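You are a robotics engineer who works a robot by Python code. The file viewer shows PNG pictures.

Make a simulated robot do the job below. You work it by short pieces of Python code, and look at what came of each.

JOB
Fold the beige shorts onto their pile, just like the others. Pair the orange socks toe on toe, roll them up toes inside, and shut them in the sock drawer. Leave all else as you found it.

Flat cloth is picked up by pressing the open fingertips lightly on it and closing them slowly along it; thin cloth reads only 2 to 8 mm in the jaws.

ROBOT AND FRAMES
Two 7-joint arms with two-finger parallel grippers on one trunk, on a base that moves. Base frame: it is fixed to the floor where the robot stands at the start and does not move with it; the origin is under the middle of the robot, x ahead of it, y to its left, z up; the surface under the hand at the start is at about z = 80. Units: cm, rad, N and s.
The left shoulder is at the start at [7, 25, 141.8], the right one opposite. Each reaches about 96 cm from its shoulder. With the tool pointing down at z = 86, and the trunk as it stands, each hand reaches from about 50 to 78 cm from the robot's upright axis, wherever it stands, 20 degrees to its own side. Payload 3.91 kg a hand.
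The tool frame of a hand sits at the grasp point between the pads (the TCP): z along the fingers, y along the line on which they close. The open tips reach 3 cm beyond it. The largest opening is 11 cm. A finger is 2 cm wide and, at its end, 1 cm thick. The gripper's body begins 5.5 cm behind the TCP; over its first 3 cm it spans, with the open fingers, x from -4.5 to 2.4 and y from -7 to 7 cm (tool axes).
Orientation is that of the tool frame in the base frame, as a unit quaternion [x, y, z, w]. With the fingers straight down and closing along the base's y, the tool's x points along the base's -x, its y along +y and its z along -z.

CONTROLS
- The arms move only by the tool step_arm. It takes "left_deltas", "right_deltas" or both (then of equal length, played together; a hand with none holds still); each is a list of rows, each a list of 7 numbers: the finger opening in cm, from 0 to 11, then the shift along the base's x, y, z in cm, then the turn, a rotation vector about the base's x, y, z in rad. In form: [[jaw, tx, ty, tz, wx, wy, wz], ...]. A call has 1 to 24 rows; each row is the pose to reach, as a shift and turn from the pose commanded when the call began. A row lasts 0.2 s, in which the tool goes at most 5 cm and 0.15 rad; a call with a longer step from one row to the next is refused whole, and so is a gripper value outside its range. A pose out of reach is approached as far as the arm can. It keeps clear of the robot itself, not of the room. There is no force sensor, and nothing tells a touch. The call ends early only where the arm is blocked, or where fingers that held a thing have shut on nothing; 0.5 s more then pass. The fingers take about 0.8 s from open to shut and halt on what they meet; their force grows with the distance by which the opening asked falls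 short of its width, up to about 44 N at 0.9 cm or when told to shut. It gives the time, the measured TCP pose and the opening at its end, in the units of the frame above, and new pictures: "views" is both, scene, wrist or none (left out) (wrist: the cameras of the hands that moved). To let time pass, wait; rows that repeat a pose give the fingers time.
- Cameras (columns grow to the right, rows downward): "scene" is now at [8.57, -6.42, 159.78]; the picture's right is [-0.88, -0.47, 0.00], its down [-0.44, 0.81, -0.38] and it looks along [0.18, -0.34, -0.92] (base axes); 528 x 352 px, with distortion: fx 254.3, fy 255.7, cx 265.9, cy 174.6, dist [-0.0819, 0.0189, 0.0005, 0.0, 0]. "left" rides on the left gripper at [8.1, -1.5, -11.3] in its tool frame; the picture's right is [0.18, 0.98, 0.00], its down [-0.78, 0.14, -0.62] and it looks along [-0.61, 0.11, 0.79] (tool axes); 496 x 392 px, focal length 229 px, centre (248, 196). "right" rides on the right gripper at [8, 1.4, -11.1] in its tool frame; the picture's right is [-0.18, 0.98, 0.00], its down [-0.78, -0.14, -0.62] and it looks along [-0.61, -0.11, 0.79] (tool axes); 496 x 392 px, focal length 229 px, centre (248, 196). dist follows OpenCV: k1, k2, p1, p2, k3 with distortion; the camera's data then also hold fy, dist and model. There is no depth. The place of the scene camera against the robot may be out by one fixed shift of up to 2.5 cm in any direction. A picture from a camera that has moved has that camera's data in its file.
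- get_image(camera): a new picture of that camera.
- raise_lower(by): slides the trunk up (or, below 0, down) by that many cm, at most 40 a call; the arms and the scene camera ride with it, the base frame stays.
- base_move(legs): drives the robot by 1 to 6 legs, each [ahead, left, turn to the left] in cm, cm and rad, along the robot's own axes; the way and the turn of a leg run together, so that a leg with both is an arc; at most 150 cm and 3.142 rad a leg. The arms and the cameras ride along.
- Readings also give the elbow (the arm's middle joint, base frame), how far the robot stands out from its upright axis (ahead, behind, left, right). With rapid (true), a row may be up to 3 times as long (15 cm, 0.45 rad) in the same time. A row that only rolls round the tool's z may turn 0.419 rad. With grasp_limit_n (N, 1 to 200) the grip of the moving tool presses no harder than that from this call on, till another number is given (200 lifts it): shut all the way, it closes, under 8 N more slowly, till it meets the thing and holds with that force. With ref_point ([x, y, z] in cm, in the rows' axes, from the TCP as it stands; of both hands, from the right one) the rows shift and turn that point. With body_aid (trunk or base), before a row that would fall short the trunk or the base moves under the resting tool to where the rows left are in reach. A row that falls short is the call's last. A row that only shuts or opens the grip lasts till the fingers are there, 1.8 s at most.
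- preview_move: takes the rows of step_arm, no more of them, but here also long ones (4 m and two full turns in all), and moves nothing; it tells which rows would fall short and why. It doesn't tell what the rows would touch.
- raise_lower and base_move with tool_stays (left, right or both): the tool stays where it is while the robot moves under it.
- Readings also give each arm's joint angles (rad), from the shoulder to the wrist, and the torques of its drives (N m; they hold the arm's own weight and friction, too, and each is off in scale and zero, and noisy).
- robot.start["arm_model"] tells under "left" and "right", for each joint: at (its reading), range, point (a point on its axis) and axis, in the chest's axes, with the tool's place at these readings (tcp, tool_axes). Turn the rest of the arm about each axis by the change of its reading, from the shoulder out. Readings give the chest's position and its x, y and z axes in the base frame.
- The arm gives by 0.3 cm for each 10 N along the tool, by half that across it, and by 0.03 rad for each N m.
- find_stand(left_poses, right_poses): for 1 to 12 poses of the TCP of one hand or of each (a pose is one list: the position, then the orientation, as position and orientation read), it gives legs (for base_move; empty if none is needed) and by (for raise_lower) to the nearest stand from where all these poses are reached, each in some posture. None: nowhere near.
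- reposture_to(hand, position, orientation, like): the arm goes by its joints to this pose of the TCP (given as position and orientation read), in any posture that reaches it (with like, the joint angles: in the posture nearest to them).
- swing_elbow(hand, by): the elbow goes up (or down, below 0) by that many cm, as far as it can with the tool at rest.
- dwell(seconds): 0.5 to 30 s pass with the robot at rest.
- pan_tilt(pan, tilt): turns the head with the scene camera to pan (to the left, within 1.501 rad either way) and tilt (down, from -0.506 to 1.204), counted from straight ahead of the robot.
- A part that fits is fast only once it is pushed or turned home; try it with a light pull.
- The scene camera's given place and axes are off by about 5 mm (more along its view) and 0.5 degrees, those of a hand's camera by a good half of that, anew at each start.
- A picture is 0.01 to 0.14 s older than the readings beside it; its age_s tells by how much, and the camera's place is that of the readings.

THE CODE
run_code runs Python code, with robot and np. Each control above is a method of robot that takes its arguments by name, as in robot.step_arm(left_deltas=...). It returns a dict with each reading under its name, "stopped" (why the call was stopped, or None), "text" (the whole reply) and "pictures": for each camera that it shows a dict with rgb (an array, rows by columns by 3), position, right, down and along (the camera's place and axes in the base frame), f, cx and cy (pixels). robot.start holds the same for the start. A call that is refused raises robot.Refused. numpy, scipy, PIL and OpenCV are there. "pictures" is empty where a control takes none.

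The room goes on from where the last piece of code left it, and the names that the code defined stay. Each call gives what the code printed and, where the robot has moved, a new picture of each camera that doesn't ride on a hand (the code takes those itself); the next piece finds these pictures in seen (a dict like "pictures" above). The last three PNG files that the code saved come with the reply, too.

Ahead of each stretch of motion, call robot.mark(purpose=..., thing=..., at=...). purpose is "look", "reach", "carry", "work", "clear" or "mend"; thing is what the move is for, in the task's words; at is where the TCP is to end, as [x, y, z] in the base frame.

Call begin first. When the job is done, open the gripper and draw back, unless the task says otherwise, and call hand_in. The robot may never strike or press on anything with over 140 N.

Request:
begin()

```text
The code runs in /workdir/runs/start0.
clock: 0.0
left_position: [42.11, -6.42, 84.43]
left_orientation: [-0.004, 1.0, 0.003, 0.0]
left_finger_gap: 11.0
left_joint angles: [0.134, -0.147, -0.7, 1.442, -0.028, -1.641, 0.717]
left_joint torques: [9.84, -13.77, -0.37, 11.73, -0.01, -0.01, -0.06]
left_elbow: [13.78, 17.87, 103.0]
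right_position: [37.59, -50.3, 90.36]
right_orientation: [-0.001, 1.0, -0.003, 0.001]
right_finger_gap: 11.0
right_joint angles: [-0.061, 1.251, -0.576, 1.808, 1.038, -1.073, 0.463]
right_joint torques: [8.55, 20.06, 7.61, 3.79, 0.34, 0.0, 0.11]
right_elbow: [7.91, -62.63, 128.09]
trunk travel left (down, up): [-85.3, 8.7]
robot x, y, heading: [0.14, 0.12, -0.004]
stands out: [47.0, 29.0, 31.0, 71.0]
chest position: [0.32, -0.32, 141.81]
chest axes: [[1.0, 0.0, -0.0021], [0.0, 1.0, 0.0023], [0.0021, -0.0023, 1.0]]
head pan, tilt: [-1.079, 1.176]
at 0 s; pictures: scene
```

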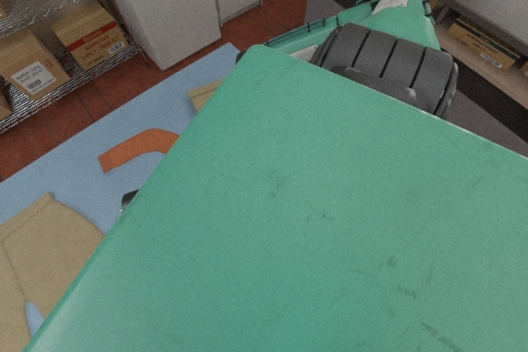

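```python
import numpy as np, cv2
from PIL import Image
print({k:v for k,v in robot.start.items() if k not in('pictures','text')})
def save(p,name,s=2):
    im=Image.fromarray(p['rgb']); im=im.resize((im.width*s,im.height*s),Image.LANCZOS); im.save(name)
robot.mark(purpose="look",thing="table",at=[42.11,-6.42,84.43])
r=robot.pan_tilt(pan=0.0,tilt=0.95)
print(r['text'])
P0=r['pictures']['scene']
print({k:v for k,v in P0.items() if k!='rgb'})
save(P0,'s0.png')
l=robot.get_image(camera='left'); rr=robot.get_image(camera='right')
print(l['text'])
save(l['pictures']['left'],'l0.png');save(rr['pictures']['right'],'r0.png')
```

```text
{'stopped': None, 'clock': 0.0, 'left_position': [42.11, -6.42, 84.43], 'left_orientation': [-0.004, 1.0, 0.003, 0.0], 'left_finger_gap': 11.0, 'left_joint angles': [0.134, -0.147, -0.7, 1.442, -0.028, -1.641, 0.717], 'left_joint torques': [9.84, -13.77, -0.37, 11.73, -0.01, -0.01, -0.06], 'left_elbow': [13.78, 17.87, 103.0], 'right_position': [37.59, -50.3, 90.36], 'right_orientation': [-0.001, 1.0, -0.003, 0.001], 'right_finger_gap': 11.0, 'right_joint angles': [-0.061, 1.251, -0.576, 1.808, 1.038, -1.073, 0.463], 'right_joint torques': [8.55, 20.06, 7.61, 3.79, 0.34, 0.0, 0.11], 'right_elbow': [7.91, -62.63, 128.09], 'trunk travel left (down, up)': [-85.3, 8.7], 'robot x, y, heading': [0.14, 0.12, -0.004], 'stands out': [47.0, 29.0, 31.0, 71.0], 'chest position': [0.32, -0.32, 141.81], 'chest axes': [[1.0, 0.0, -0.0021], [0.0, 1.0, 0.0023], [0.0021, -0.0023, 1.0]], 'head pan, tilt': [-1.079, 1.176], 'arm_model': {'left': {'at': [0.13491, -0.14626, -0.69953, 1.44217, -0.02862, -1.63991, 0.71803], 'range': [[-1.15192, 2.96706], [-0.40143, 2.56563], [-2.56563, 2.56563], [0.03491, 2.51327], [-2.86234, 2.86234], [-2.00713, 2.00713], [-3.00197, 3.00197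]], 'point': [[6.7, 17.76, 0.01], [6.7, 25.32, -0.01], [8.33, 23.54, -11.77], [13.6, 18.13, -38.8], [22.63, 10.3, -39.95], [41.66, -6.06, -38.14], [41.69, -6.06, -43.64]], 'axis': [[0.0, -1.0, 0.0023], [0.9906, 0.0003, 0.1366], [-0.1352, 0.148, 0.9797], [-0.6531, -0.7569, 0.0242], [-0.7563, 0.6503, -0.0717], [-0.6517, -0.7584, -0.0043], [-0.0048, -0.0016, 1.0]], 'slides': [False, False, False, False, False, False, False], 'tcp': [41.75, -6.03, -57.14], 'tool_axes': [[-1.0, -0.0082, -0.0048], [-0.0082, 1.0, 0.0015], [0.0048, 0.0016, -1.0]]}, 'right': {'at': [-0.06021, 1.2507, -0.57666, 1.80834, 1.03917, -1.07285, 0.46199], 'range': [[-1.15192, 2.96706], [-0.40143, 2.56563], [-2.56563, 2.56563], [0.03491, 2.51327], [-2.86234, 2.86234], [-2.00713, 2.00713], [-3.00197, 3.00197]], 'point': [[6.7, -17.12, 0.09], [6.7, -24.68, 0.1], [6.48, -36.08, -3.64], [7.58, -62.34, -13.51], [17.26, -59.5, -20.02], [37.1, -49.71, -32.01], [37.14, -49.76, -37.51]], 'axis': [[0.0, -1.0, 0.0023], [-0.9983, 0.0001, 0.0581], [-0.0183, -0.9499, -0.312], [0.5905, -0.2621, 0.7633], [0.7885, 0.389, -0.4765], [0.4476, -0.8942, 0.0108], [0.006, -0.009, -0.9999]], 'slides': [False, False, False, False, False, False, False], 'tcp': [37.22, -49.88, -51.01], 'tool_axes': [[-1.0, -0.0022, -0.006], [-0.0021, 1.0, -0.009], [0.006, -0.009, -0.9999]]}}}
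clock: 1.7
left_position: [42.15, -6.43, 84.45]
left_orientation: [-0.004, 1.0, 0.003, 0.0]
left_finger_gap: 11.0
left_joint angles: [0.136, -0.147, -0.7, 1.44, -0.028, -1.641, 0.717]
left_joint torques: [9.96, -13.74, -0.38, 11.86, -0.01, -0.02, -0.05]
left_elbow: [13.91, 17.89, 103.01]
right_position: [37.63, -50.31, 90.34]
right_orientation: [-0.001, 1.0, -0.002, 0.0]
right_finger_gap: 11.0
right_joint angles: [-0.058, 1.25, -0.576, 1.806, 1.042, -1.075, 0.459]
right_joint torques: [8.93, 20.39, 7.32, 3.83, 0.29, 0.02, 0.1]
right_elbow: [7.91, -62.63, 128.09]
trunk travel left (down, up): [-85.3, 8.7]
robot x, y, heading: [0.14, 0.12, -0.004]
stands out: [47.0, 29.0, 31.0, 71.0]
chest position: [0.32, -0.32, 141.81]
chest axes: [[1.0, 0.0, -0.0021], [0.0, 1.0, 0.0022], [0.0021, -0.0022, 1.0]]
head pan, tilt: [0.0, 0.949]
{'position': array([ 14.27,  -0.36, 161.59]), 'right': array([ 7.0e-04, -1.0e+00, -2.2e-03]), 'down': array([-8.142e-01,  7.000e-04, -5.806e-01]), 'along': array([ 0.5806,  0.0022, -0.8142]), 'f': 254.3, 'cx': 265.9, 'cy': 174.6, 'fy': 255.7, 'dist': array([-0.0819,  0.0189,  0.0005,  0.    ,  0.    ]), 'model': 'radial', 'age_s': 0.024}
taken
at 2 s; pictures: scene, s0.png, l0.png, r0.png
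```

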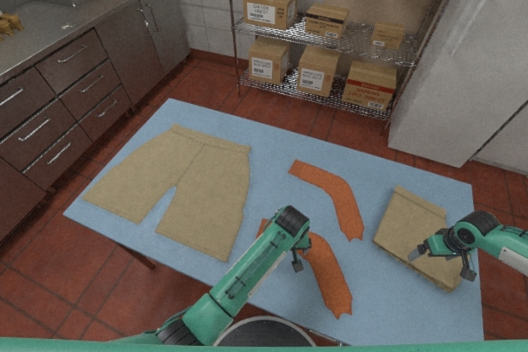

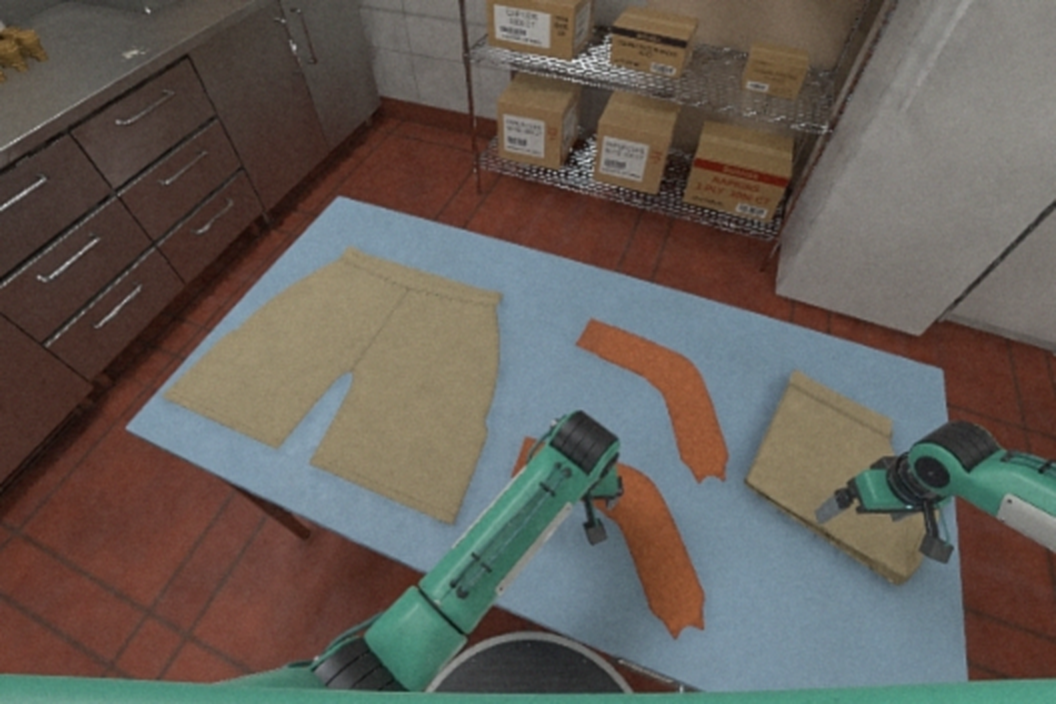

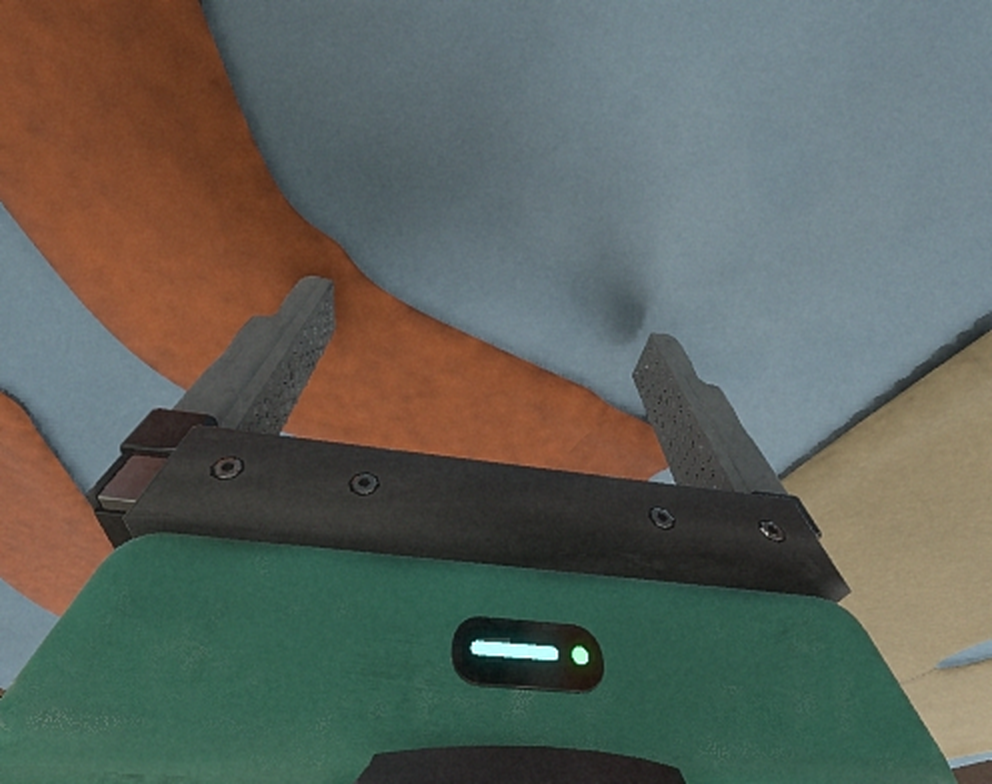

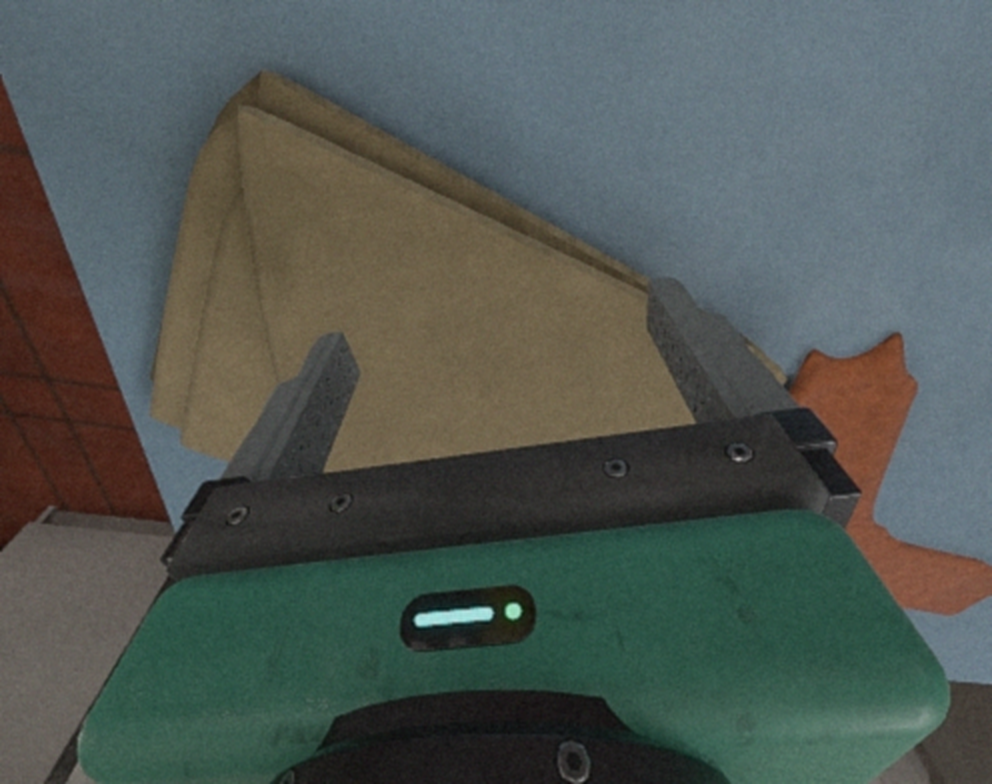

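```python
from scipy.spatial.transform import Rotation as R
from PIL import ImageDraw
def proj(p,X):
    X=np.asarray(X,float); d=X-p['position']
    z=d@p['along']; x=(d@p['right'])/z; y=(d@p['down'])/z
    if 'dist' in p and p['dist'] is not None:
        k1,k2,p1,p2,k3=p['dist']; r2=x*x+y*y; f=1+k1*r2+k2*r2**2+k3*r2**3
        x,y=x*f+2*p1*x*y+p2*(r2+2*x*x), y*f+p1*(r2+2*y*y)+2*p2*x*y
    u=p['f']*x+p['cx']; v=p.get('fy',p['f'])*y+p['cy']
    u=np.where(z>0,u,-1e4)
    return np.stack([u,v],-1)
def ray(p,u,v):
    K=np.array([[p['f'],0,p['cx']],[0,p.get('fy',p['f']),p['cy']],[0,0,1]])
    D=np.array(p['dist']) if p.get('dist') is not None else np.zeros(5)
    x,y=cv2.undistortPointsIter(np.array([[[u,v]]],float),K,D,None,None,(3,50,1e-9))[0,0]
    d=p['right']*x+p['down']*y+p['along']; return d/np.linalg.norm(d)
def bp(p,u,v,z=80):
    d=ray(p,u,v); return p['position']+d*(z-p['position'][2])/d[2]
def tri(obs):
    A=np.zeros((3,3));b=np.zeros(3)
    for p,u,v in obs:
        d=ray(p,u,v);M=np.eye(3)-np.outer(d,d);A+=M;b+=M@p['position']
    X=np.linalg.solve(A,b)
    return X,[np.round(proj(p,X)-[u,v],1) for p,u,v in obs]
def top(p,name,xr=(0,110),yr=(-90,90),z=80,s=6,grid=10):
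    xs=np.arange(xr[1],xr[0],-1/s); ys=np.arange(yr[1],yr[0],-1/s)
    X,Y=np.meshgrid(xs,ys,indexing='ij')
    uv=proj(p,np.stack([X,Y,np.full_like(X,z)],-1)).astype(np.float32)
    im=cv2.remap(p['rgb'],uv[...,0],uv[...,1],cv2.INTER_CUBIC)
    I=Image.fromarray(im); d=ImageDraw.Draw(I,'RGBA')
    if grid:
        for x in range(int(np.ceil(xr[0]/grid))*grid,int(xr[1])+1,grid):
            d.line([(0,(xr[1]-x)*s),(I.width,(xr[1]-x)*s)],fill=(255,255,255,60)); d.text((2,(xr[1]-x)*s),str(x),fill=(255,255,0))
        for y in range(int(np.ceil(yr[0]/grid))*grid,int(yr[1])+1,grid):
            d.line([((yr[1]-y)*s,0),((yr[1]-y)*s,I.height)],fill=(255,255,255,60)); d.text(((yr[1]-y)*s+2,2),str(y),fill=(255,255,0))
    I.save(name); return im
top(P0,'t0.png',xr=(-10,120),yr=(-90,90))
def crop(p,name,box,s=5):
    im=Image.fromarray(p['rgb']).crop(box); im.resize((im.width*s,im.height*s),Image.LANCZOS).save(name)
crop(P0,'c0.png',(350,160,500,310),6)
crop(P0,'c1.png',(60,100,270,290),5)
L0=l['pictures']['left'];R0=rr['pictures']['right']
```

```text
at 2 s; pictures: t0.png, c0.png, c1.png
```

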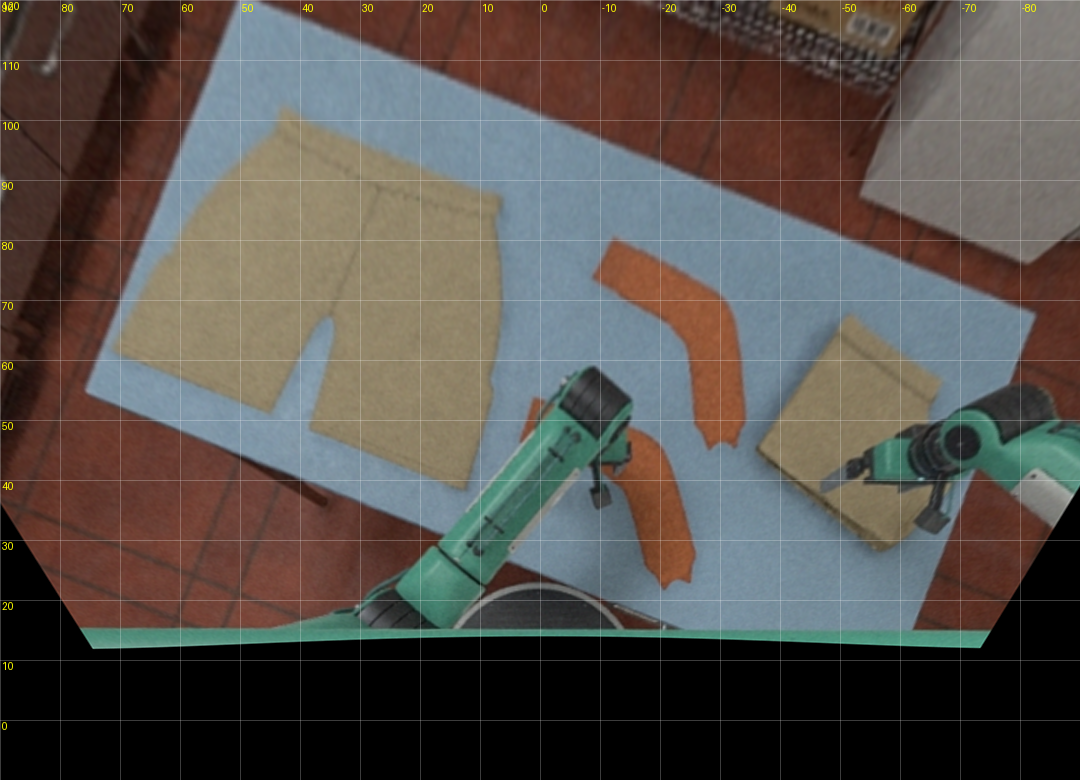

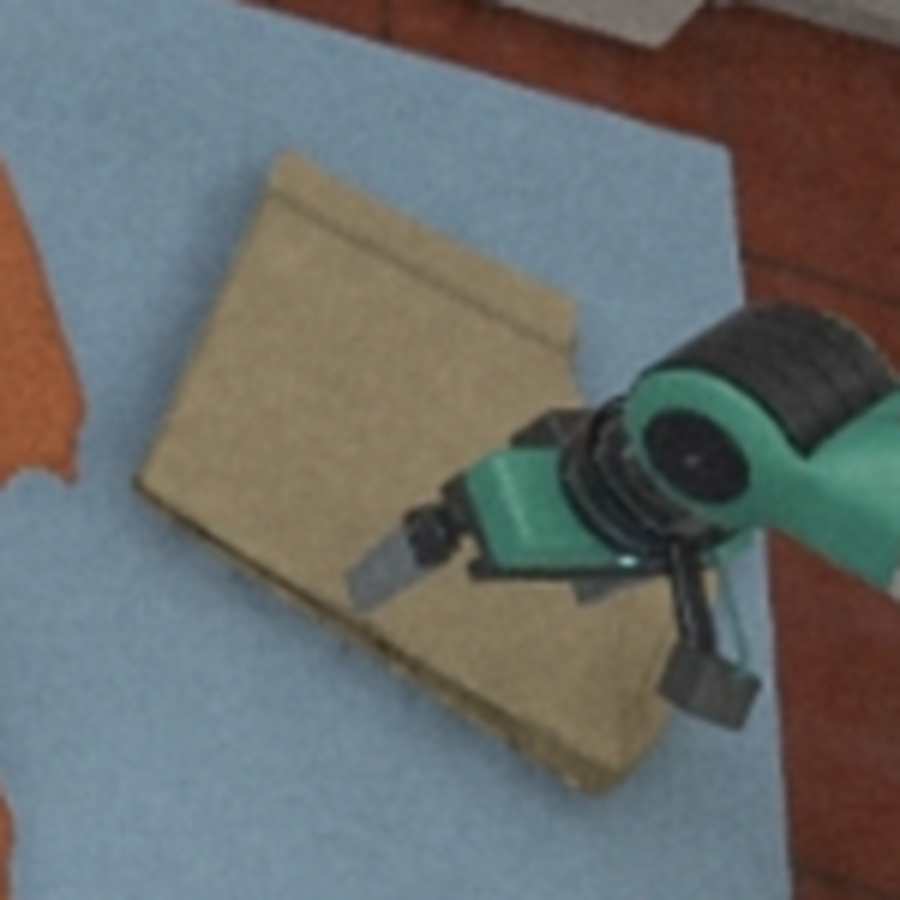

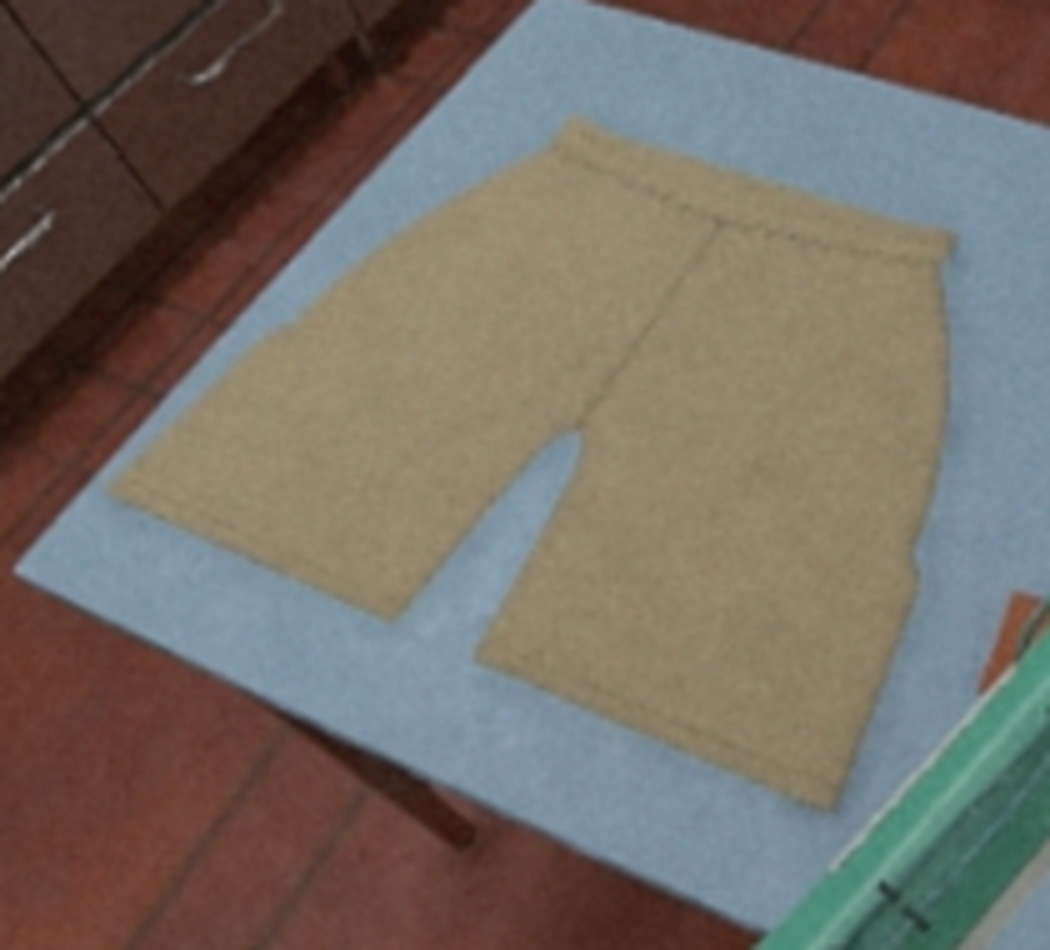

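```python
robot.mark(purpose="look",thing="sock drawer",at=[42.11,-6.42,84.43])
r=robot.pan_tilt(pan=0.9,tilt=0.7); P1=r['pictures']['scene']; save(P1,'s1.png')
r=robot.pan_tilt(pan=-0.9,tilt=0.7); P2=r['pictures']['scene']; save(P2,'s2.png')
r=robot.pan_tilt(pan=-0.35,tilt=1.2); P3=r['pictures']['scene']; save(P3,'s3.png')
```

```text
at 7 s; pictures: scene, s1.png, s2.png, s3.png
```

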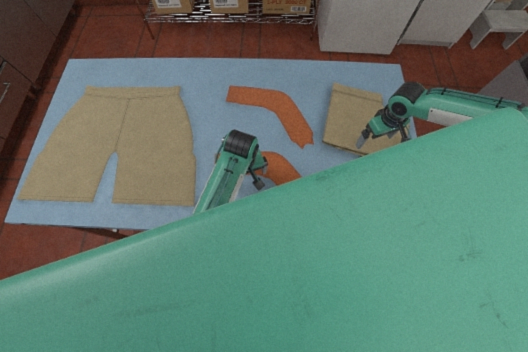

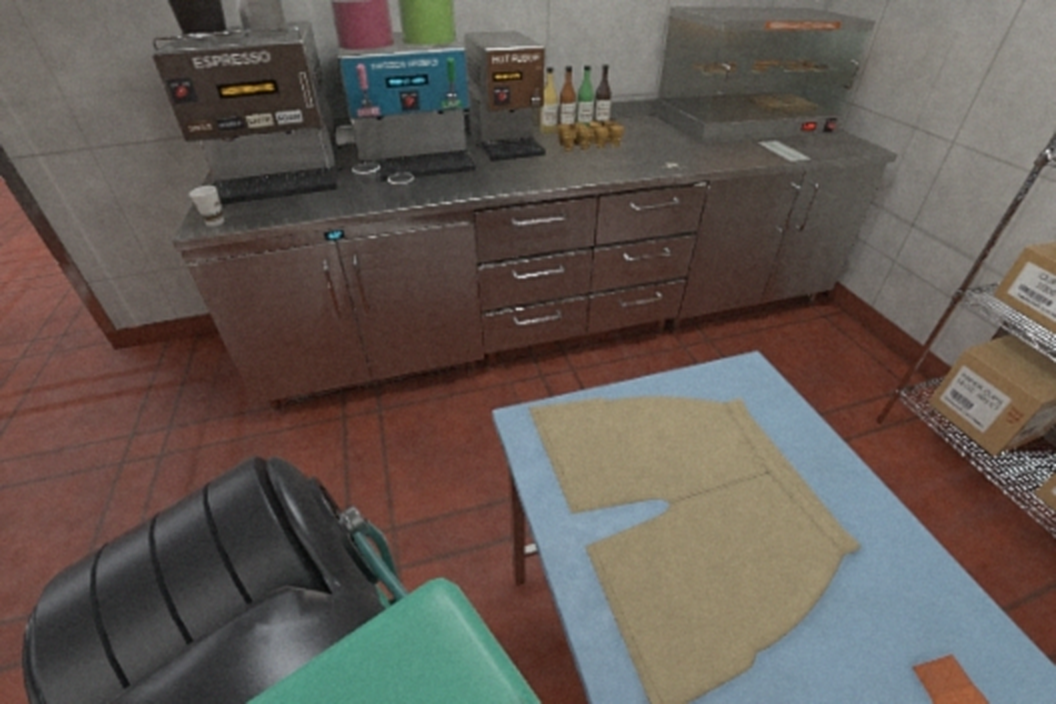

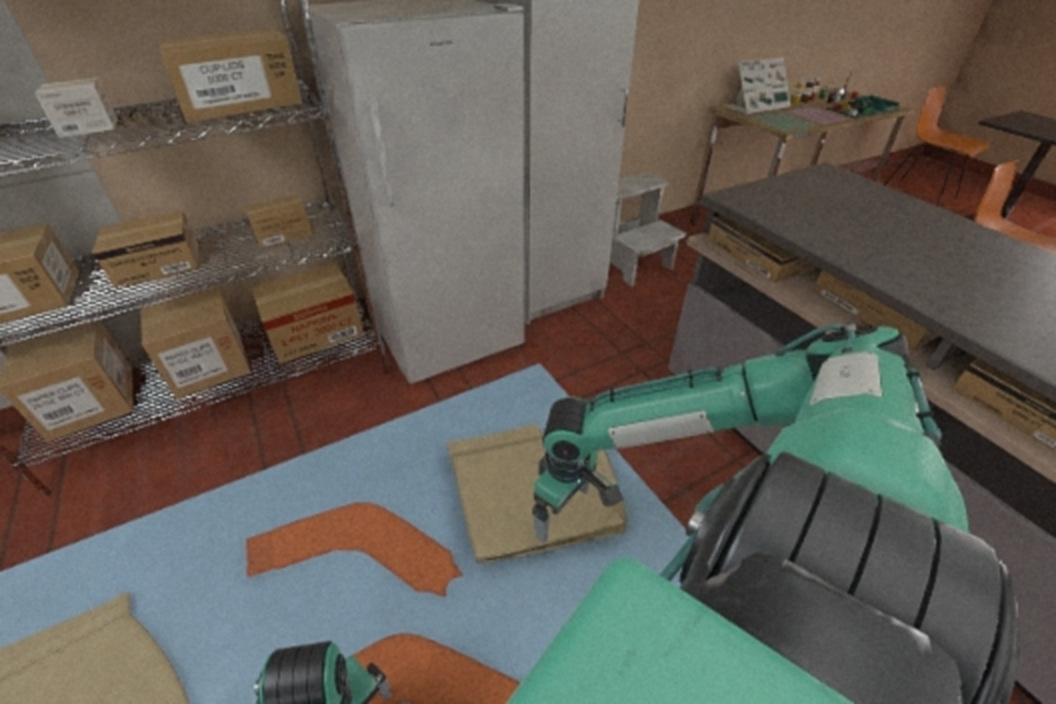

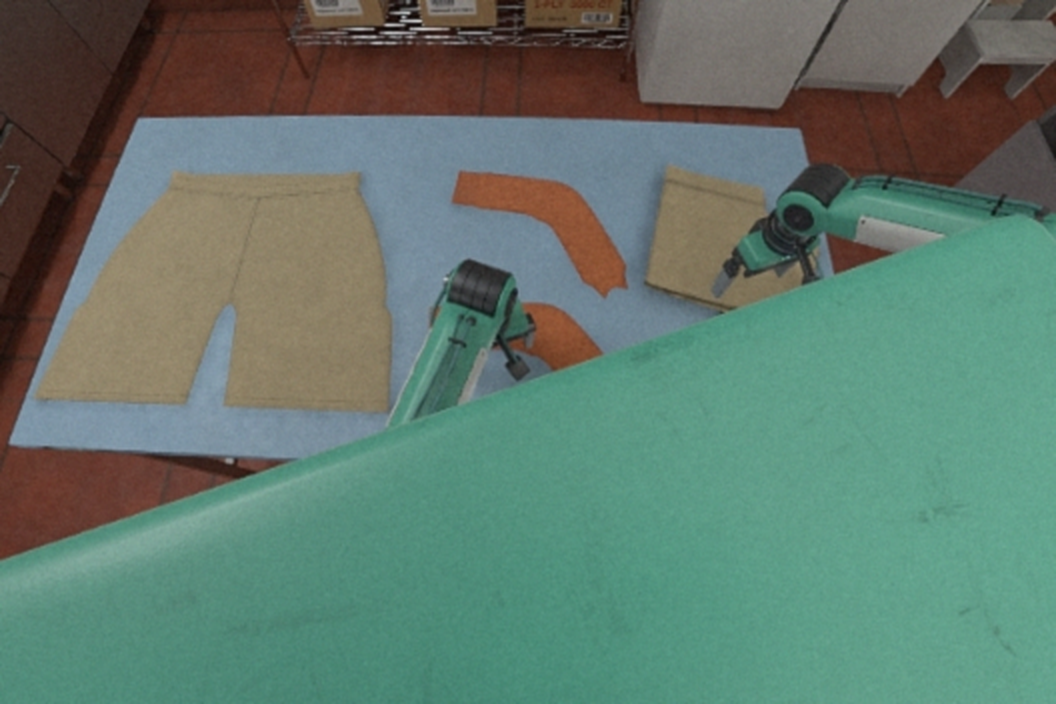

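```python
def pose(r,h): return np.array(r[h+'_position']),R.from_quat(r[h+'_orientation'])
def overlay(p,pts,name,box=None,s=5,lines=()):
    im=Image.fromarray(p['rgb']); box=box or (0,0,im.width,im.height)
    im=im.crop(box); im=im.resize((im.width*s,im.height*s),Image.BICUBIC); d=ImageDraw.Draw(im)
    f=lambda X:tuple((proj(p,X)+0.5-box[:2])*s)
    for X in pts:
        u,v=f(X); d.ellipse([u-2,v-2,u+2,v+2],fill=(255,0,0))
    for L in lines: d.line([f(X) for X in L],fill=(255,255,0))
    im.save(name)
def fingerpts(r,h):
    p,q=pose(r,h); g=r[h+'_finger_gap']/2
    return [p+q.apply([x,sy*(g+t),3]) for x in(-1,1) for sy in(-1,1) for t in (0,1)]
overlay(P0,fingerpts(r,'right'),'c0.png',(390,200,500,300),9)
overlay(R0,fingerpts(r,'right'),'c1.png',(60,20,420,240),3)
overlay(L0,fingerpts(r,'left'),'c2.png',(60,60,420,280),3)
print({k:v for k,v in R0.items() if k!='rgb'})
```

```text
{'position': array([ 29.68, -48.76, 101.47]), 'right': array([ 0.1756,  0.9845, -0.0032]), 'down': array([ 0.7748, -0.1363,  0.6174]), 'along': array([ 0.6073, -0.1108, -0.7866]), 'f': 229.1, 'cx': 248.0, 'cy': 196.0, 'age_s': 0.04}
at 7 s; pictures: c0.png, c1.png, c2.png
```

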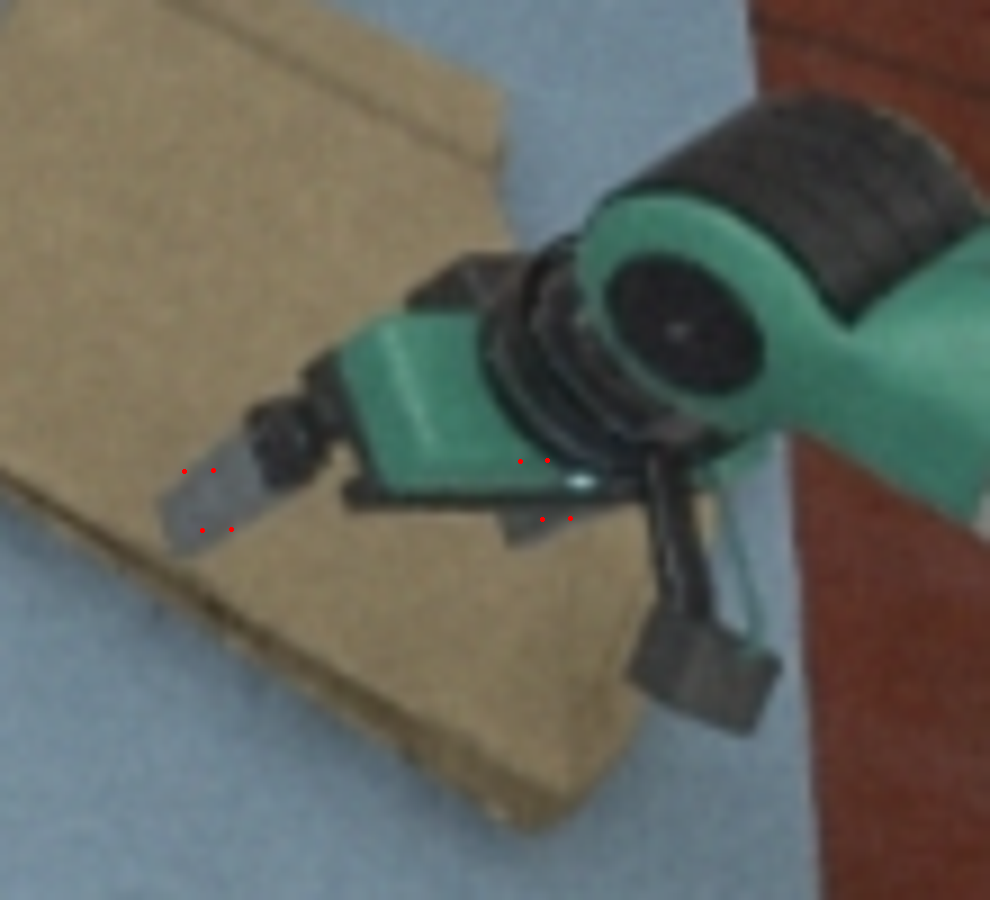

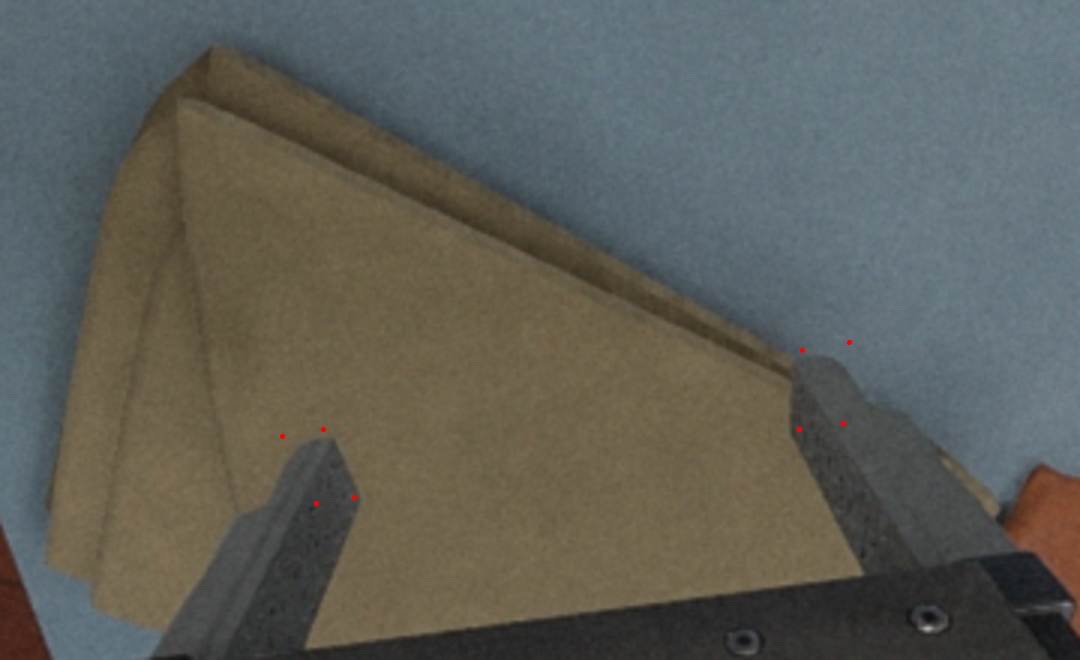

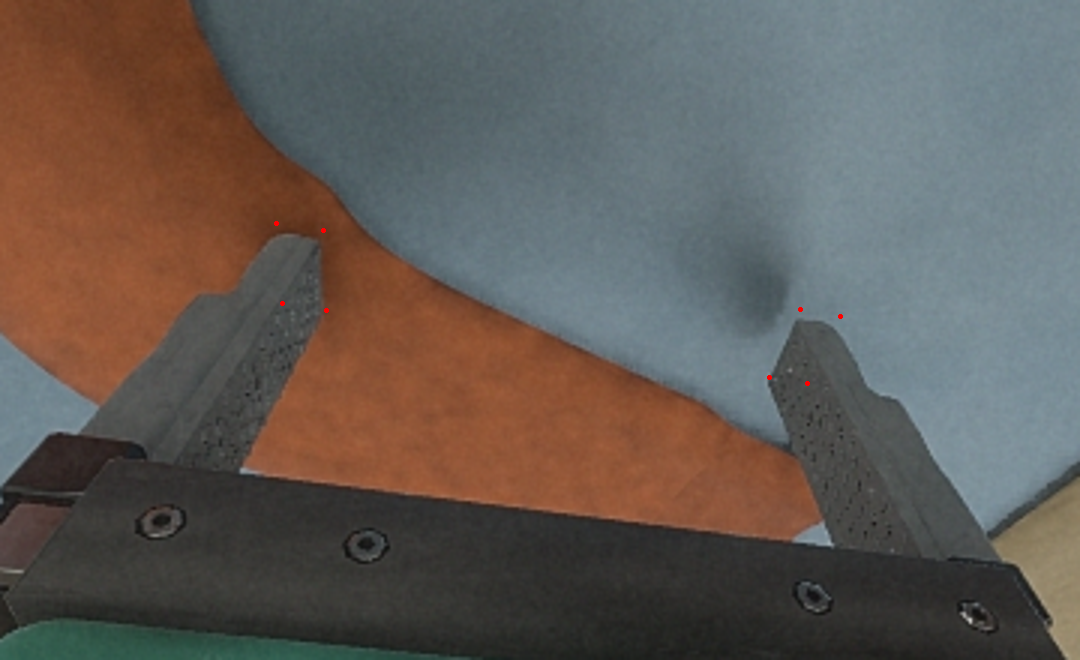

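```python
from scipy.optimize import least_squares, minimize
AM=robot.start['arm_model']
def rotm(a,t):
    a=np.asarray(a)/np.linalg.norm(a);K=np.array([[0,-a[2],a[1]],[a[2],0,-a[0]],[-a[1],a[0],0]])
    return np.eye(3)+np.sin(t)*K+(1-np.cos(t))*K@K
MD={h:dict(at=np.array(AM[h]['at']),pt=np.array(AM[h]['point']),ax=np.array(AM[h]['axis']),tcp=np.array(AM[h]['tcp']),T=np.array(AM[h]['tool_axes']).T,rg=np.array(AM[h]['range'])) for h in AM}
def fk(h,q,full=False):
    m=MD[h];Rm=np.eye(3);t=np.zeros(3);pts=[];axs=[]
    for i in range(7):
        pts.append(Rm@m['pt'][i]+t);axs.append(Rm@m['ax'][i])
        Ri=rotm(m['ax'][i],q[i]-m['at'][i]); t=Rm@(m['pt'][i]-Ri@m['pt'][i])+t; Rm=Rm@Ri
    if full: return Rm@m['tcp']+t,Rm@m['T'],np.array(pts),np.array(axs)
    return Rm@m['tcp']+t,Rm@m['T']
def ik(h,p,Rt,q0,it=60,mg=0.05):
    q=np.array(q0,float);rg=MD[h]['rg'];lo=rg[:,0]+mg;hi=rg[:,1]-mg
    for k in range(it):
        x,Rx,pts,axs=fk(h,q,True)
        e=np.r_[p-x,30*R.from_matrix(Rt@Rx.T).as_rotvec()]
        if np.linalg.norm(e)<0.05:break
        J=np.vstack([np.cross(axs,x-pts).T,30*axs.T])
        for _ in range(2):
            dq=J.T@np.linalg.solve(J@J.T+4*np.eye(6),e)
            bad=((q<=lo+1e-6)&(dq<0))|((q>=hi-1e-6)&(dq>0))
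            if not bad.any():break
            J[:,bad]=0
        dq*=min(1,0.4/np.abs(dq).max()); q=np.clip(q+dq,lo,hi)
    return q,np.linalg.norm(e)
for h in MD:
    pt=MD[h]['pt'];print(h,np.linalg.norm(pt[3]-pt[1]),np.linalg.norm(pt[5]-pt[3]),np.linalg.norm(MD[h]['tcp']-pt[5]))
    print(max(np.linalg.norm(fk(h,np.r_[0,0,0,e,0,0,0],True)[2][5]-pt[1]) for e in np.linspace(0.05,1,20)))
# features: wrist vs scene
for nm,a,b in [('pile low corner',(R0,131,35.5),(P0,449.5,292.3)),('pile top corner',(R0,119.5,52.7),(P0,453,288)),('toe1',(R0,449,166),(P0,350,241)),('toe2',(R0,406,175),(P0,362,239.5))]:
    print(nm,tri([a,b]),bp(*a),bp(*b))
crop(P0,'c0.png',(280,150,380,330),6)
crop(R0,'c1.png',(370,140,496,320),6)
import inspect
print([m for m in dir(robot) if not m.startswith('_')])
```

```text
left 40.049596752027355 37.05341144888011 19.000236840629118
77.1028026515928
right 40.053490484600715 37.05667686126213 19.001139439517832
77.11022147220437
pile low corner (array([ 28.99060365, -60.06430145,  75.19387432]), [array([-2. , -1.6]), array([-0.5, -0.4])]) [ 29.23600567 -57.8963019   80.        ] [ 28.04219396 -56.87079322  80.        ]
pile top corner (array([ 30.14128458, -61.63373804,  75.51622385]), [array([-1.1, -0.8]), array([-0.3, -0.2])]) [ 30.12328887 -59.35291362  80.        ] [ 29.24783026 -58.5122883   80.        ]
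toe1 (array([ 46.05250759, -28.97109674,  79.06622423]), [array([ 1.5, -4.7]), array([ 0.3, -1.5])]) [ 45.9604609  -29.74374616  80.        ] [ 45.16579719 -28.43559331  80.        ]
toe2 (array([ 46.55483846, -33.30745254,  78.97246175]), [array([ 1.4, -4.5]), array([ 0.4, -1.5])]) [ 46.37507618 -34.01342096  80.        ] [ 45.63178062 -32.64960663  80.        ]
['Refused', 'start']
at 7 s; pictures: c0.png, c1.png
```

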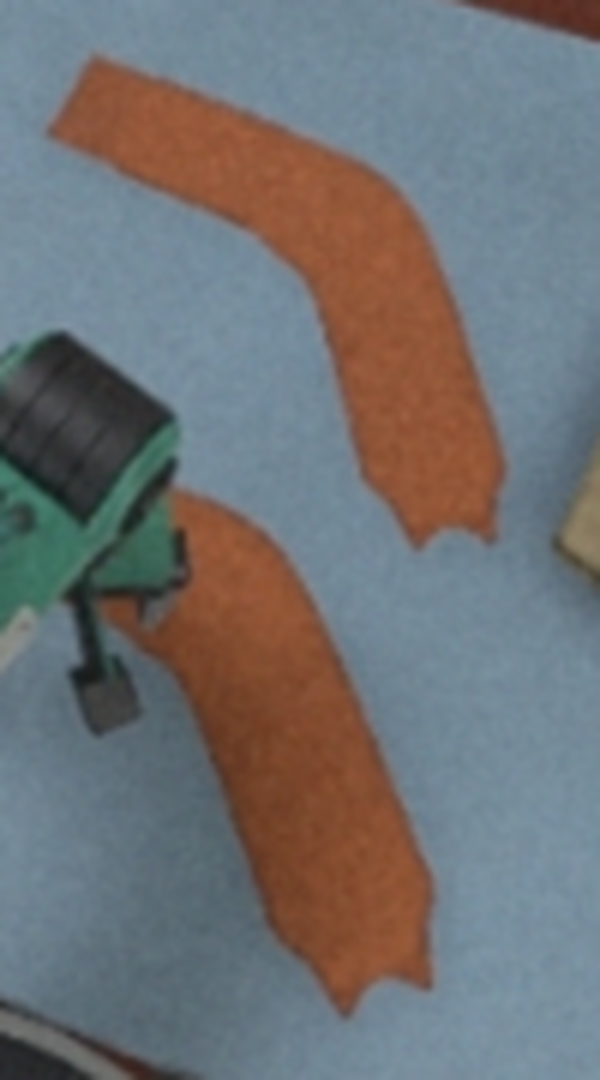

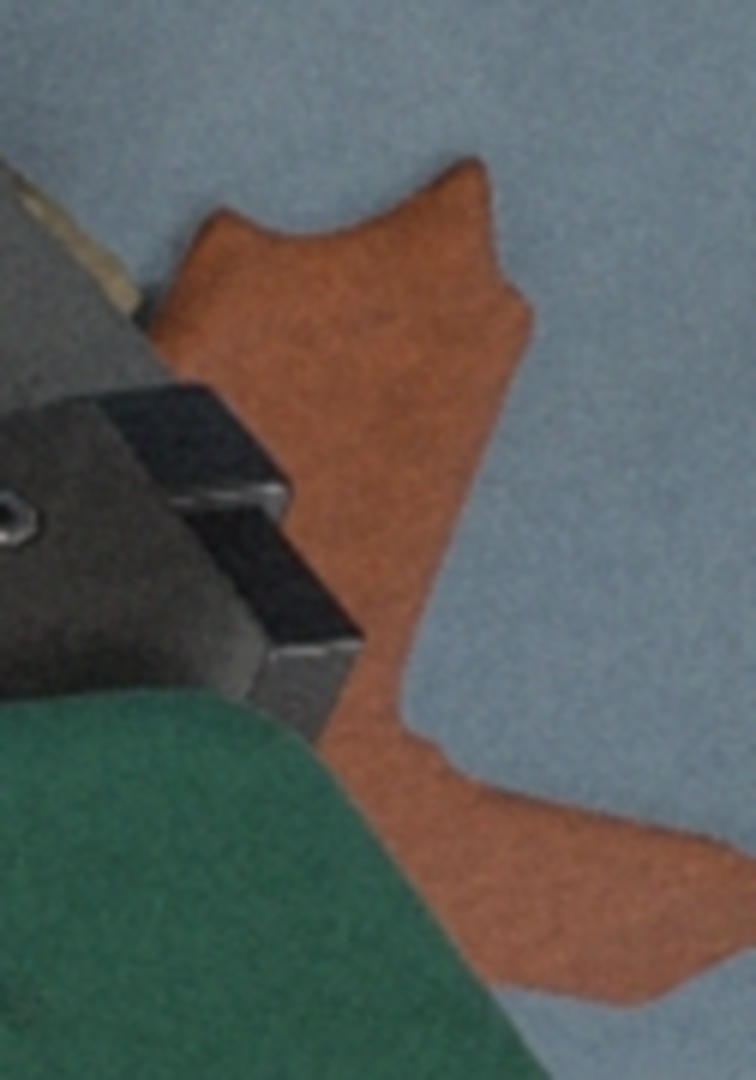

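```python
import time
TH=np.radians(-21.7)
def Rz(t): return rotm([0,0,1],t)
RT=Rz(TH)            # table axes (a,l,z) -> base
def T2B(p): return RT@np.asarray(p,float)
def B2T(p): return RT.T@np.asarray(p,float)
DOWN=np.array([[-1,0,0],[0,1,0],[0,0,-1.]])
def segd(a,b,c,d,n=7):
    t=np.linspace(0,1,n)[:,None];A=a+(b-a)*t;C=c+(d-c)*t
    return np.linalg.norm(A[:,None]-C[None],axis=2).min()
def caps(h,q):
    x,Rx,pts,_=fk(h,q,True)
    cam=x+Rx@np.array([8,0,-11.])
    return [(pts[1],pts[3],7),(pts[3],pts[5],5.5),(pts[5],x-Rx[:,2]*8,6),(cam,cam,3)]
def bodyd(cs):
    m=99
    for a,b,rad in cs[1:]:
        P=a+(b-a)*np.linspace(0,1,6)[:,None]
        d=np.maximum(np.abs(P-[2,0,-10])-[13,17,14],0)
        m=min(m,np.linalg.norm(d,axis=1).min()-rad,np.linalg.norm(P[:,:2],axis=1).min()-13-rad)
    return m
def ik_sw(h,p,Rt,q0,q2pref):
    q=np.array(q0);q[1]=0.5*(q[1]+q2pref)
    return ik(h,p,Rt,q)
def foldpose(which,th,yaw,lean=0.65,k=0.85,lean0=0.0):
    a,r_={'w':(77,19.),'h':(35.5,29.3)}[which]
    tip=np.array([a,57+r_*np.cos(th),80.3+k*r_*np.sin(th)])
    Rt=rotm([1,0,0],lean0+(lean-lean0)*th/np.pi)@Rz(yaw)@DOWN
    return tip-3*Rt[:,2],Rt
def evalstand(ab,lb,hd,zc,far,yaw,shift,verbose=False):
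    qs={'left':np.array([0.3,0.5,-0.3,1.4,0.3,-1.2,0.]),'right':np.array([0.3,0.5,-0.3,1.4,0.6,-1.2,0.])}
    worst=dict(e=0,elb=9,arm=99,body=99,lim=9)
    for th,sh in [(0,0),(0.8,0),(1.57,0),(1.57,1),(2.35,1),(np.pi,1)]:
        C=np.array([ab,lb-shift*sh,zc]);Rb=Rz(hd);cs={}
        for h in qs:
            p,Rt=foldpose('w' if h==far else 'h',th,yaw[h])
            q,e=ik_sw(h,Rb.T@(p-C),Rb.T@Rt,qs[h],0.7);qs[h]=q;cs[h]=caps(h,q)
            worst['e']=max(worst['e'],e);worst['elb']=min(worst['elb'],q[3]);worst['body']=min(worst['body'],bodyd(cs[h]))
            rg=MD[h]['rg'];worst['lim']=min(worst['lim'],np.minimum(q-rg[:,0],rg[:,1]-q).min())
            if verbose:print(h,round(th,2),np.round(q,2),round(e,2))
        worst['arm']=min(worst['arm'],min(segd(a,b,c,d)-r1-r2 for a,b,r1 in cs['left'] for c,d,r2 in cs['right']))
        if worst['e']>0.5 and not verbose:break
    return worst
t0=time.time();res=[]
for far,hds in(('right',(0.35,0.6,0.85)),('left',(-0.35,-0.6,-0.85))):
  for hd in hds:
    for ab in(-8,0):
      for lb,shift in((45,0),(55,0),(65,0),(55,20),(65,20),(75,30)):
        for zc in(130,141):
            y=np.pi/2*np.sign(hd)
            w=evalstand(ab,lb,hd,zc,far,{'left':y,'right':y},shift)
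            if w['e']<0.5:res.append((far,hd,ab,lb,shift,zc,{k:round(float(v),2) for k,v in w.items()}))
print(time.time()-t0)
for x in res:print(x)
```

```text
5.424375295639038
at 7 s; pictures: none, as the robot has not moved
```

```python
print(evalstand(0,65,0.6,135,'right',{'left':np.pi/2,'right':np.pi/2},20,True))
print(evalstand(0,60,-0.6,135,'left',{'left':-np.pi/2,'right':-np.pi/2},20,True))
print(fk('left',MD['left']['at']))
```

```text
left 0 [-0.01 -0.29 -0.46  1.65 -0.27 -1.77  1.39] 0.01
right 0 [ 0.77  0.41 -0.69  0.86  0.75 -1.41 -0.79] 0.0
left 0.8 [-0.06 -0.35 -0.81  1.92 -0.53 -1.96  1.53] 6.36
right 0.8 [ 0.68  0.67 -0.55  1.29  0.95 -1.55 -0.75] 0.0
left 1.57 [ 0.03 -0.35 -1.29  1.8  -0.42 -1.96  2.02] 15.22
right 1.57 [ 0.42  0.96 -0.31  1.45  1.25 -1.47 -0.89] 0.0
left 1.57 [-0.09 -0.35 -0.92  2.01 -0.76 -1.96  1.44] 10.46
right 1.57 [ 0.74  0.61 -0.52  1.29  1.01 -1.52 -0.71] 0.0
left 2.35 [-0.02 -0.35 -1.33  1.66 -0.59 -1.96  2.  ] 13.08
right 2.35 [ 0.43  0.83 -0.33  1.36  1.27 -1.32 -0.95] 0.0
left 3.14 [ 0.24 -0.35 -1.71  1.11 -0.11 -1.96  2.43] 19.59
right 3.14 [ 0.3   0.75 -0.22  1.05  1.46 -1.15 -1.39] 0.01
{'e': np.float64(19.59345647220012), 'elb': np.float64(0.8559138685617055), 'arm': np.float64(6.410358104131657), 'body': np.float64(-9.674868940344872), 'lim': np.float64(0.04999999999999999)}
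left 0 [ 0.38  0.85 -0.44  1.2   0.93 -1.38 -0.98] 0.01
right 0 [ 0.07 -0.35 -1.38  1.22 -0.01 -1.8   2.47] 20.85
left 0.8 [ 0.57  0.84 -0.52  1.38  0.83 -1.74 -0.79] 0.0
right 0.8 [ 0.85 -0.35 -1.64  1.57  1.03 -1.68  2.95] 10.19
left 1.57 [ 0.86  0.57 -0.72  1.21  0.67 -1.96 -0.69] 0.0
right 1.57 [ 1.01  0.   -1.37  1.94  1.21 -1.62  2.79] 0.05
left 1.57 [ 0.59  0.97 -0.57  1.45  0.84 -1.85 -0.8 ] 0.0
right 1.57 [ 0.82 -0.35 -1.41  1.69  0.97 -1.7   2.95] 5.92
left 2.35 [ 0.79  0.62 -0.77  1.18  0.6  -1.94 -0.73] 0.0
right 2.35 [ 0.8   0.11 -1.34  1.89  1.12 -1.47  2.57] 0.0
left 3.14 [ 0.91  0.28 -0.94  0.51  0.44 -1.68 -0.76] 0.01
right 3.14 [ 0.63  0.31 -1.37  1.56  1.27 -1.1   2.01] 0.0
{'e': np.float64(20.847561235548163), 'elb': np.float64(0.5138080611079413), 'arm': np.float64(3.1413650651552256), 'body': np.float64(-7.176791607782116), 'lim': np.float64(0.04999999999999982)}
(array([ 41.75,  -6.03, -57.14]), array([[-1.    , -0.0082,  0.0048],
       [-0.0082,  1.    ,  0.0016],
       [-0.0048,  0.0015, -1.    ]]))
at 7 s; pictures: none, as the robot has not moved
```

```python
SEEDS=[np.array(s) for s in ([0.3,0.5,-0.3,1.4,0.3,-1.2,0.],[0.0,1.0,-0.5,1.8,1.0,-1.1,0.],[0.6,0.3,-1.2,1.6,1.0,-1.5,1.],[0.0,0.0,-0.3,1.5,0.0,-1.5,0.])]
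def qual(h,q):
    rg=MD[h]['rg'];lim=np.minimum(q-rg[:,0],rg[:,1]-q);lim[3]-=0.3
    return min(lim.min(),bodyd(caps(h,q))/20+0.15)
def bestik(h,p,Rt):
    b=(-9,None)
    if np.linalg.norm(p-19*Rt[:,2]-MD[h]['pt'][1])>76.5:return b
    for s in SEEDS:
        q,e=ik(h,p,Rt,s,it=30)
        if e<0.3:
            v=qual(h,q)
            if v>b[0]:b=(v,q)
    return b
def evalpose(ab,lb,hd,zc,poses):
    C=np.array([ab,lb,zc]);Rb=Rz(hd);v=9;cs={}
    for h,(p,Rt) in poses.items():
        s,q=bestik(h,Rb.T@(p-C),Rb.T@Rt)
        if q is None:return None
        v=min(v,s);cs[h]=caps(h,q)
    return v,(min(segd(a,b,c,d)-r1-r2 for a,b,r1 in cs['left'] for c,d,r2 in cs['right']) if len(cs)==2 else 99)
t0=time.time()
for far,hds in(('right',(0.2,0.5,0.8)),('left',(-0.2,-0.5,-0.8))):
  for hd in hds:
    for ab in(-6,2):
      zc=138;print(far,hd,ab)
      for th in(0,1.57,np.pi):
        y=np.pi/2*np.sign(hd)
        poses={h:foldpose('w' if h==far else 'h',th,y,lean=0.5,k=0.8) for h in MD}
        out=[]
        for lb in range(20,101,10):
            e=evalpose(ab,lb,hd,zc,poses)
            if e:out.append(f"{lb}:{e[0]:.2f}/{e[1]:.0f}")
        print('   ',round(th,1),' '.join(out))
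print(time.time()-t0)
```

```text
right 0.2 -6
    0 
    1.6 
    3.1 
right 0.2 2
    0 80:0.20/17 90:0.31/16 100:0.19/7
    1.6 
    3.1 
right 0.5 -6
    0 80:0.14/18 90:0.11/9
    1.6 40:0.08/6 50:0.07/9
    3.1 
right 0.5 2
    0 60:0.14/22 70:0.36/25 80:0.33/25 90:0.23/22
    1.6 30:0.12/18 40:0.09/17
    3.1 20:0.05/8 30:0.05/4
right 0.8 -6
    0 60:0.13/19 70:0.22/25 80:0.07/18
    1.6 30:0.07/17 40:0.06/13
    3.1 
right 0.8 2
    0 50:0.31/26 60:0.42/29 70:0.38/29 80:0.23/26 90:0.07/21
    1.6 20:0.09/24 30:0.11/21 40:0.06/15 50:0.07/8
    3.1 20:0.08/4
left -0.2 -6
    0 
    1.6 40:0.10/-4
    3.1 
left -0.2 2
    0 70:0.14/4
    1.6 40:0.07/4 50:0.08/7 60:0.01/10
    3.1 20:0.14/14
left -0.5 -6
    0 
    1.6 50:0.08/5 60:0.11/8
    3.1 20:0.06/13
left -0.5 2
    0 80:0.19/9 90:0.26/9
    1.6 50:0.12/8 60:0.12/12 70:0.07/16
    3.1 20:0.34/24 30:0.50/25 40:0.17/24
left -0.8 -6
    0 90:0.05/4
    1.6 60:0.08/9 70:0.17/13 80:0.12/11
    3.1 30:0.14/20 40:0.15/17
left -0.8 2
    0 90:0.21/18 100:0.36/9
    1.6 60:0.16/11 70:0.13/16 80:0.13/20 90:0.10/18
    3.1 20:0.16/26 30:0.32/28 40:0.44/29 50:0.36/26
6.983429193496704
at 7 s; pictures: none, as the robot has not moved
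```

```python
np.set_printoptions(precision=2,suppress=True,linewidth=160)
for h in MD:
    x,Rx,pts,axs=fk(h,np.zeros(7),True);print(h,x);print(Rx);print(np.c_[pts,axs])
for uv in[(275,403),(828,300),(668,338),(118,348)]:print(B2T(bp(P1,uv[0]/2,uv[1]/2,0)))
print('leg foot',B2T(bp(P1,520/2,583/2,0)),B2T(bp(P0,305/2,537/2,0)))
crop(P1,'c0.png',(230,190,330,320),7)
crop(P0,'c1.png',(200,290,370,352),6)
```

```text
left [  6.91  25.1  -96.01]
[[-1. -0.  0.]
 [-0.  1. -0.]
 [-0. -0. -1.]]
[[  6.7   17.76   0.01   0.    -1.     0.  ]
 [  6.7   25.32  -0.01   1.    -0.     0.  ]
 [  6.73  25.29 -12.02  -0.     0.     1.  ]
 [  8.79  25.23 -40.01  -0.    -1.     0.  ]
 [  6.81  25.2  -51.85  -0.     0.     1.  ]
 [  6.87  25.14 -77.01  -0.    -1.     0.  ]
 [  6.89  25.13 -82.51  -0.     0.     1.  ]]
right [  6.9  -24.9  -95.91]
[[-1.  0.  0.]
 [-0.  1. -0.]
 [-0. -0. -1.]]
[[  6.7  -17.12   0.09   0.    -1.     0.  ]
 [  6.7  -24.68   0.1   -1.    -0.    -0.  ]
 [  6.72 -24.71 -11.9    0.    -0.    -1.  ]
 [  8.78 -24.77 -39.9   -0.    -1.     0.  ]
 [  6.81 -24.8  -51.74   0.    -0.    -1.  ]
 [  6.86 -24.85 -76.91  -0.    -1.     0.  ]
 [  6.87 -24.87 -82.41   0.    -0.    -1.  ]]
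[-58.64 196.22   0.  ]
[241.21 190.26   0.  ]
[133.61 186.24   0.  ]
[-145.78  263.37    0.  ]
leg foot [25.99 86.13  0.  ] [26.52 87.74  0.  ]
at 7 s; pictures: c0.png, c1.png
```

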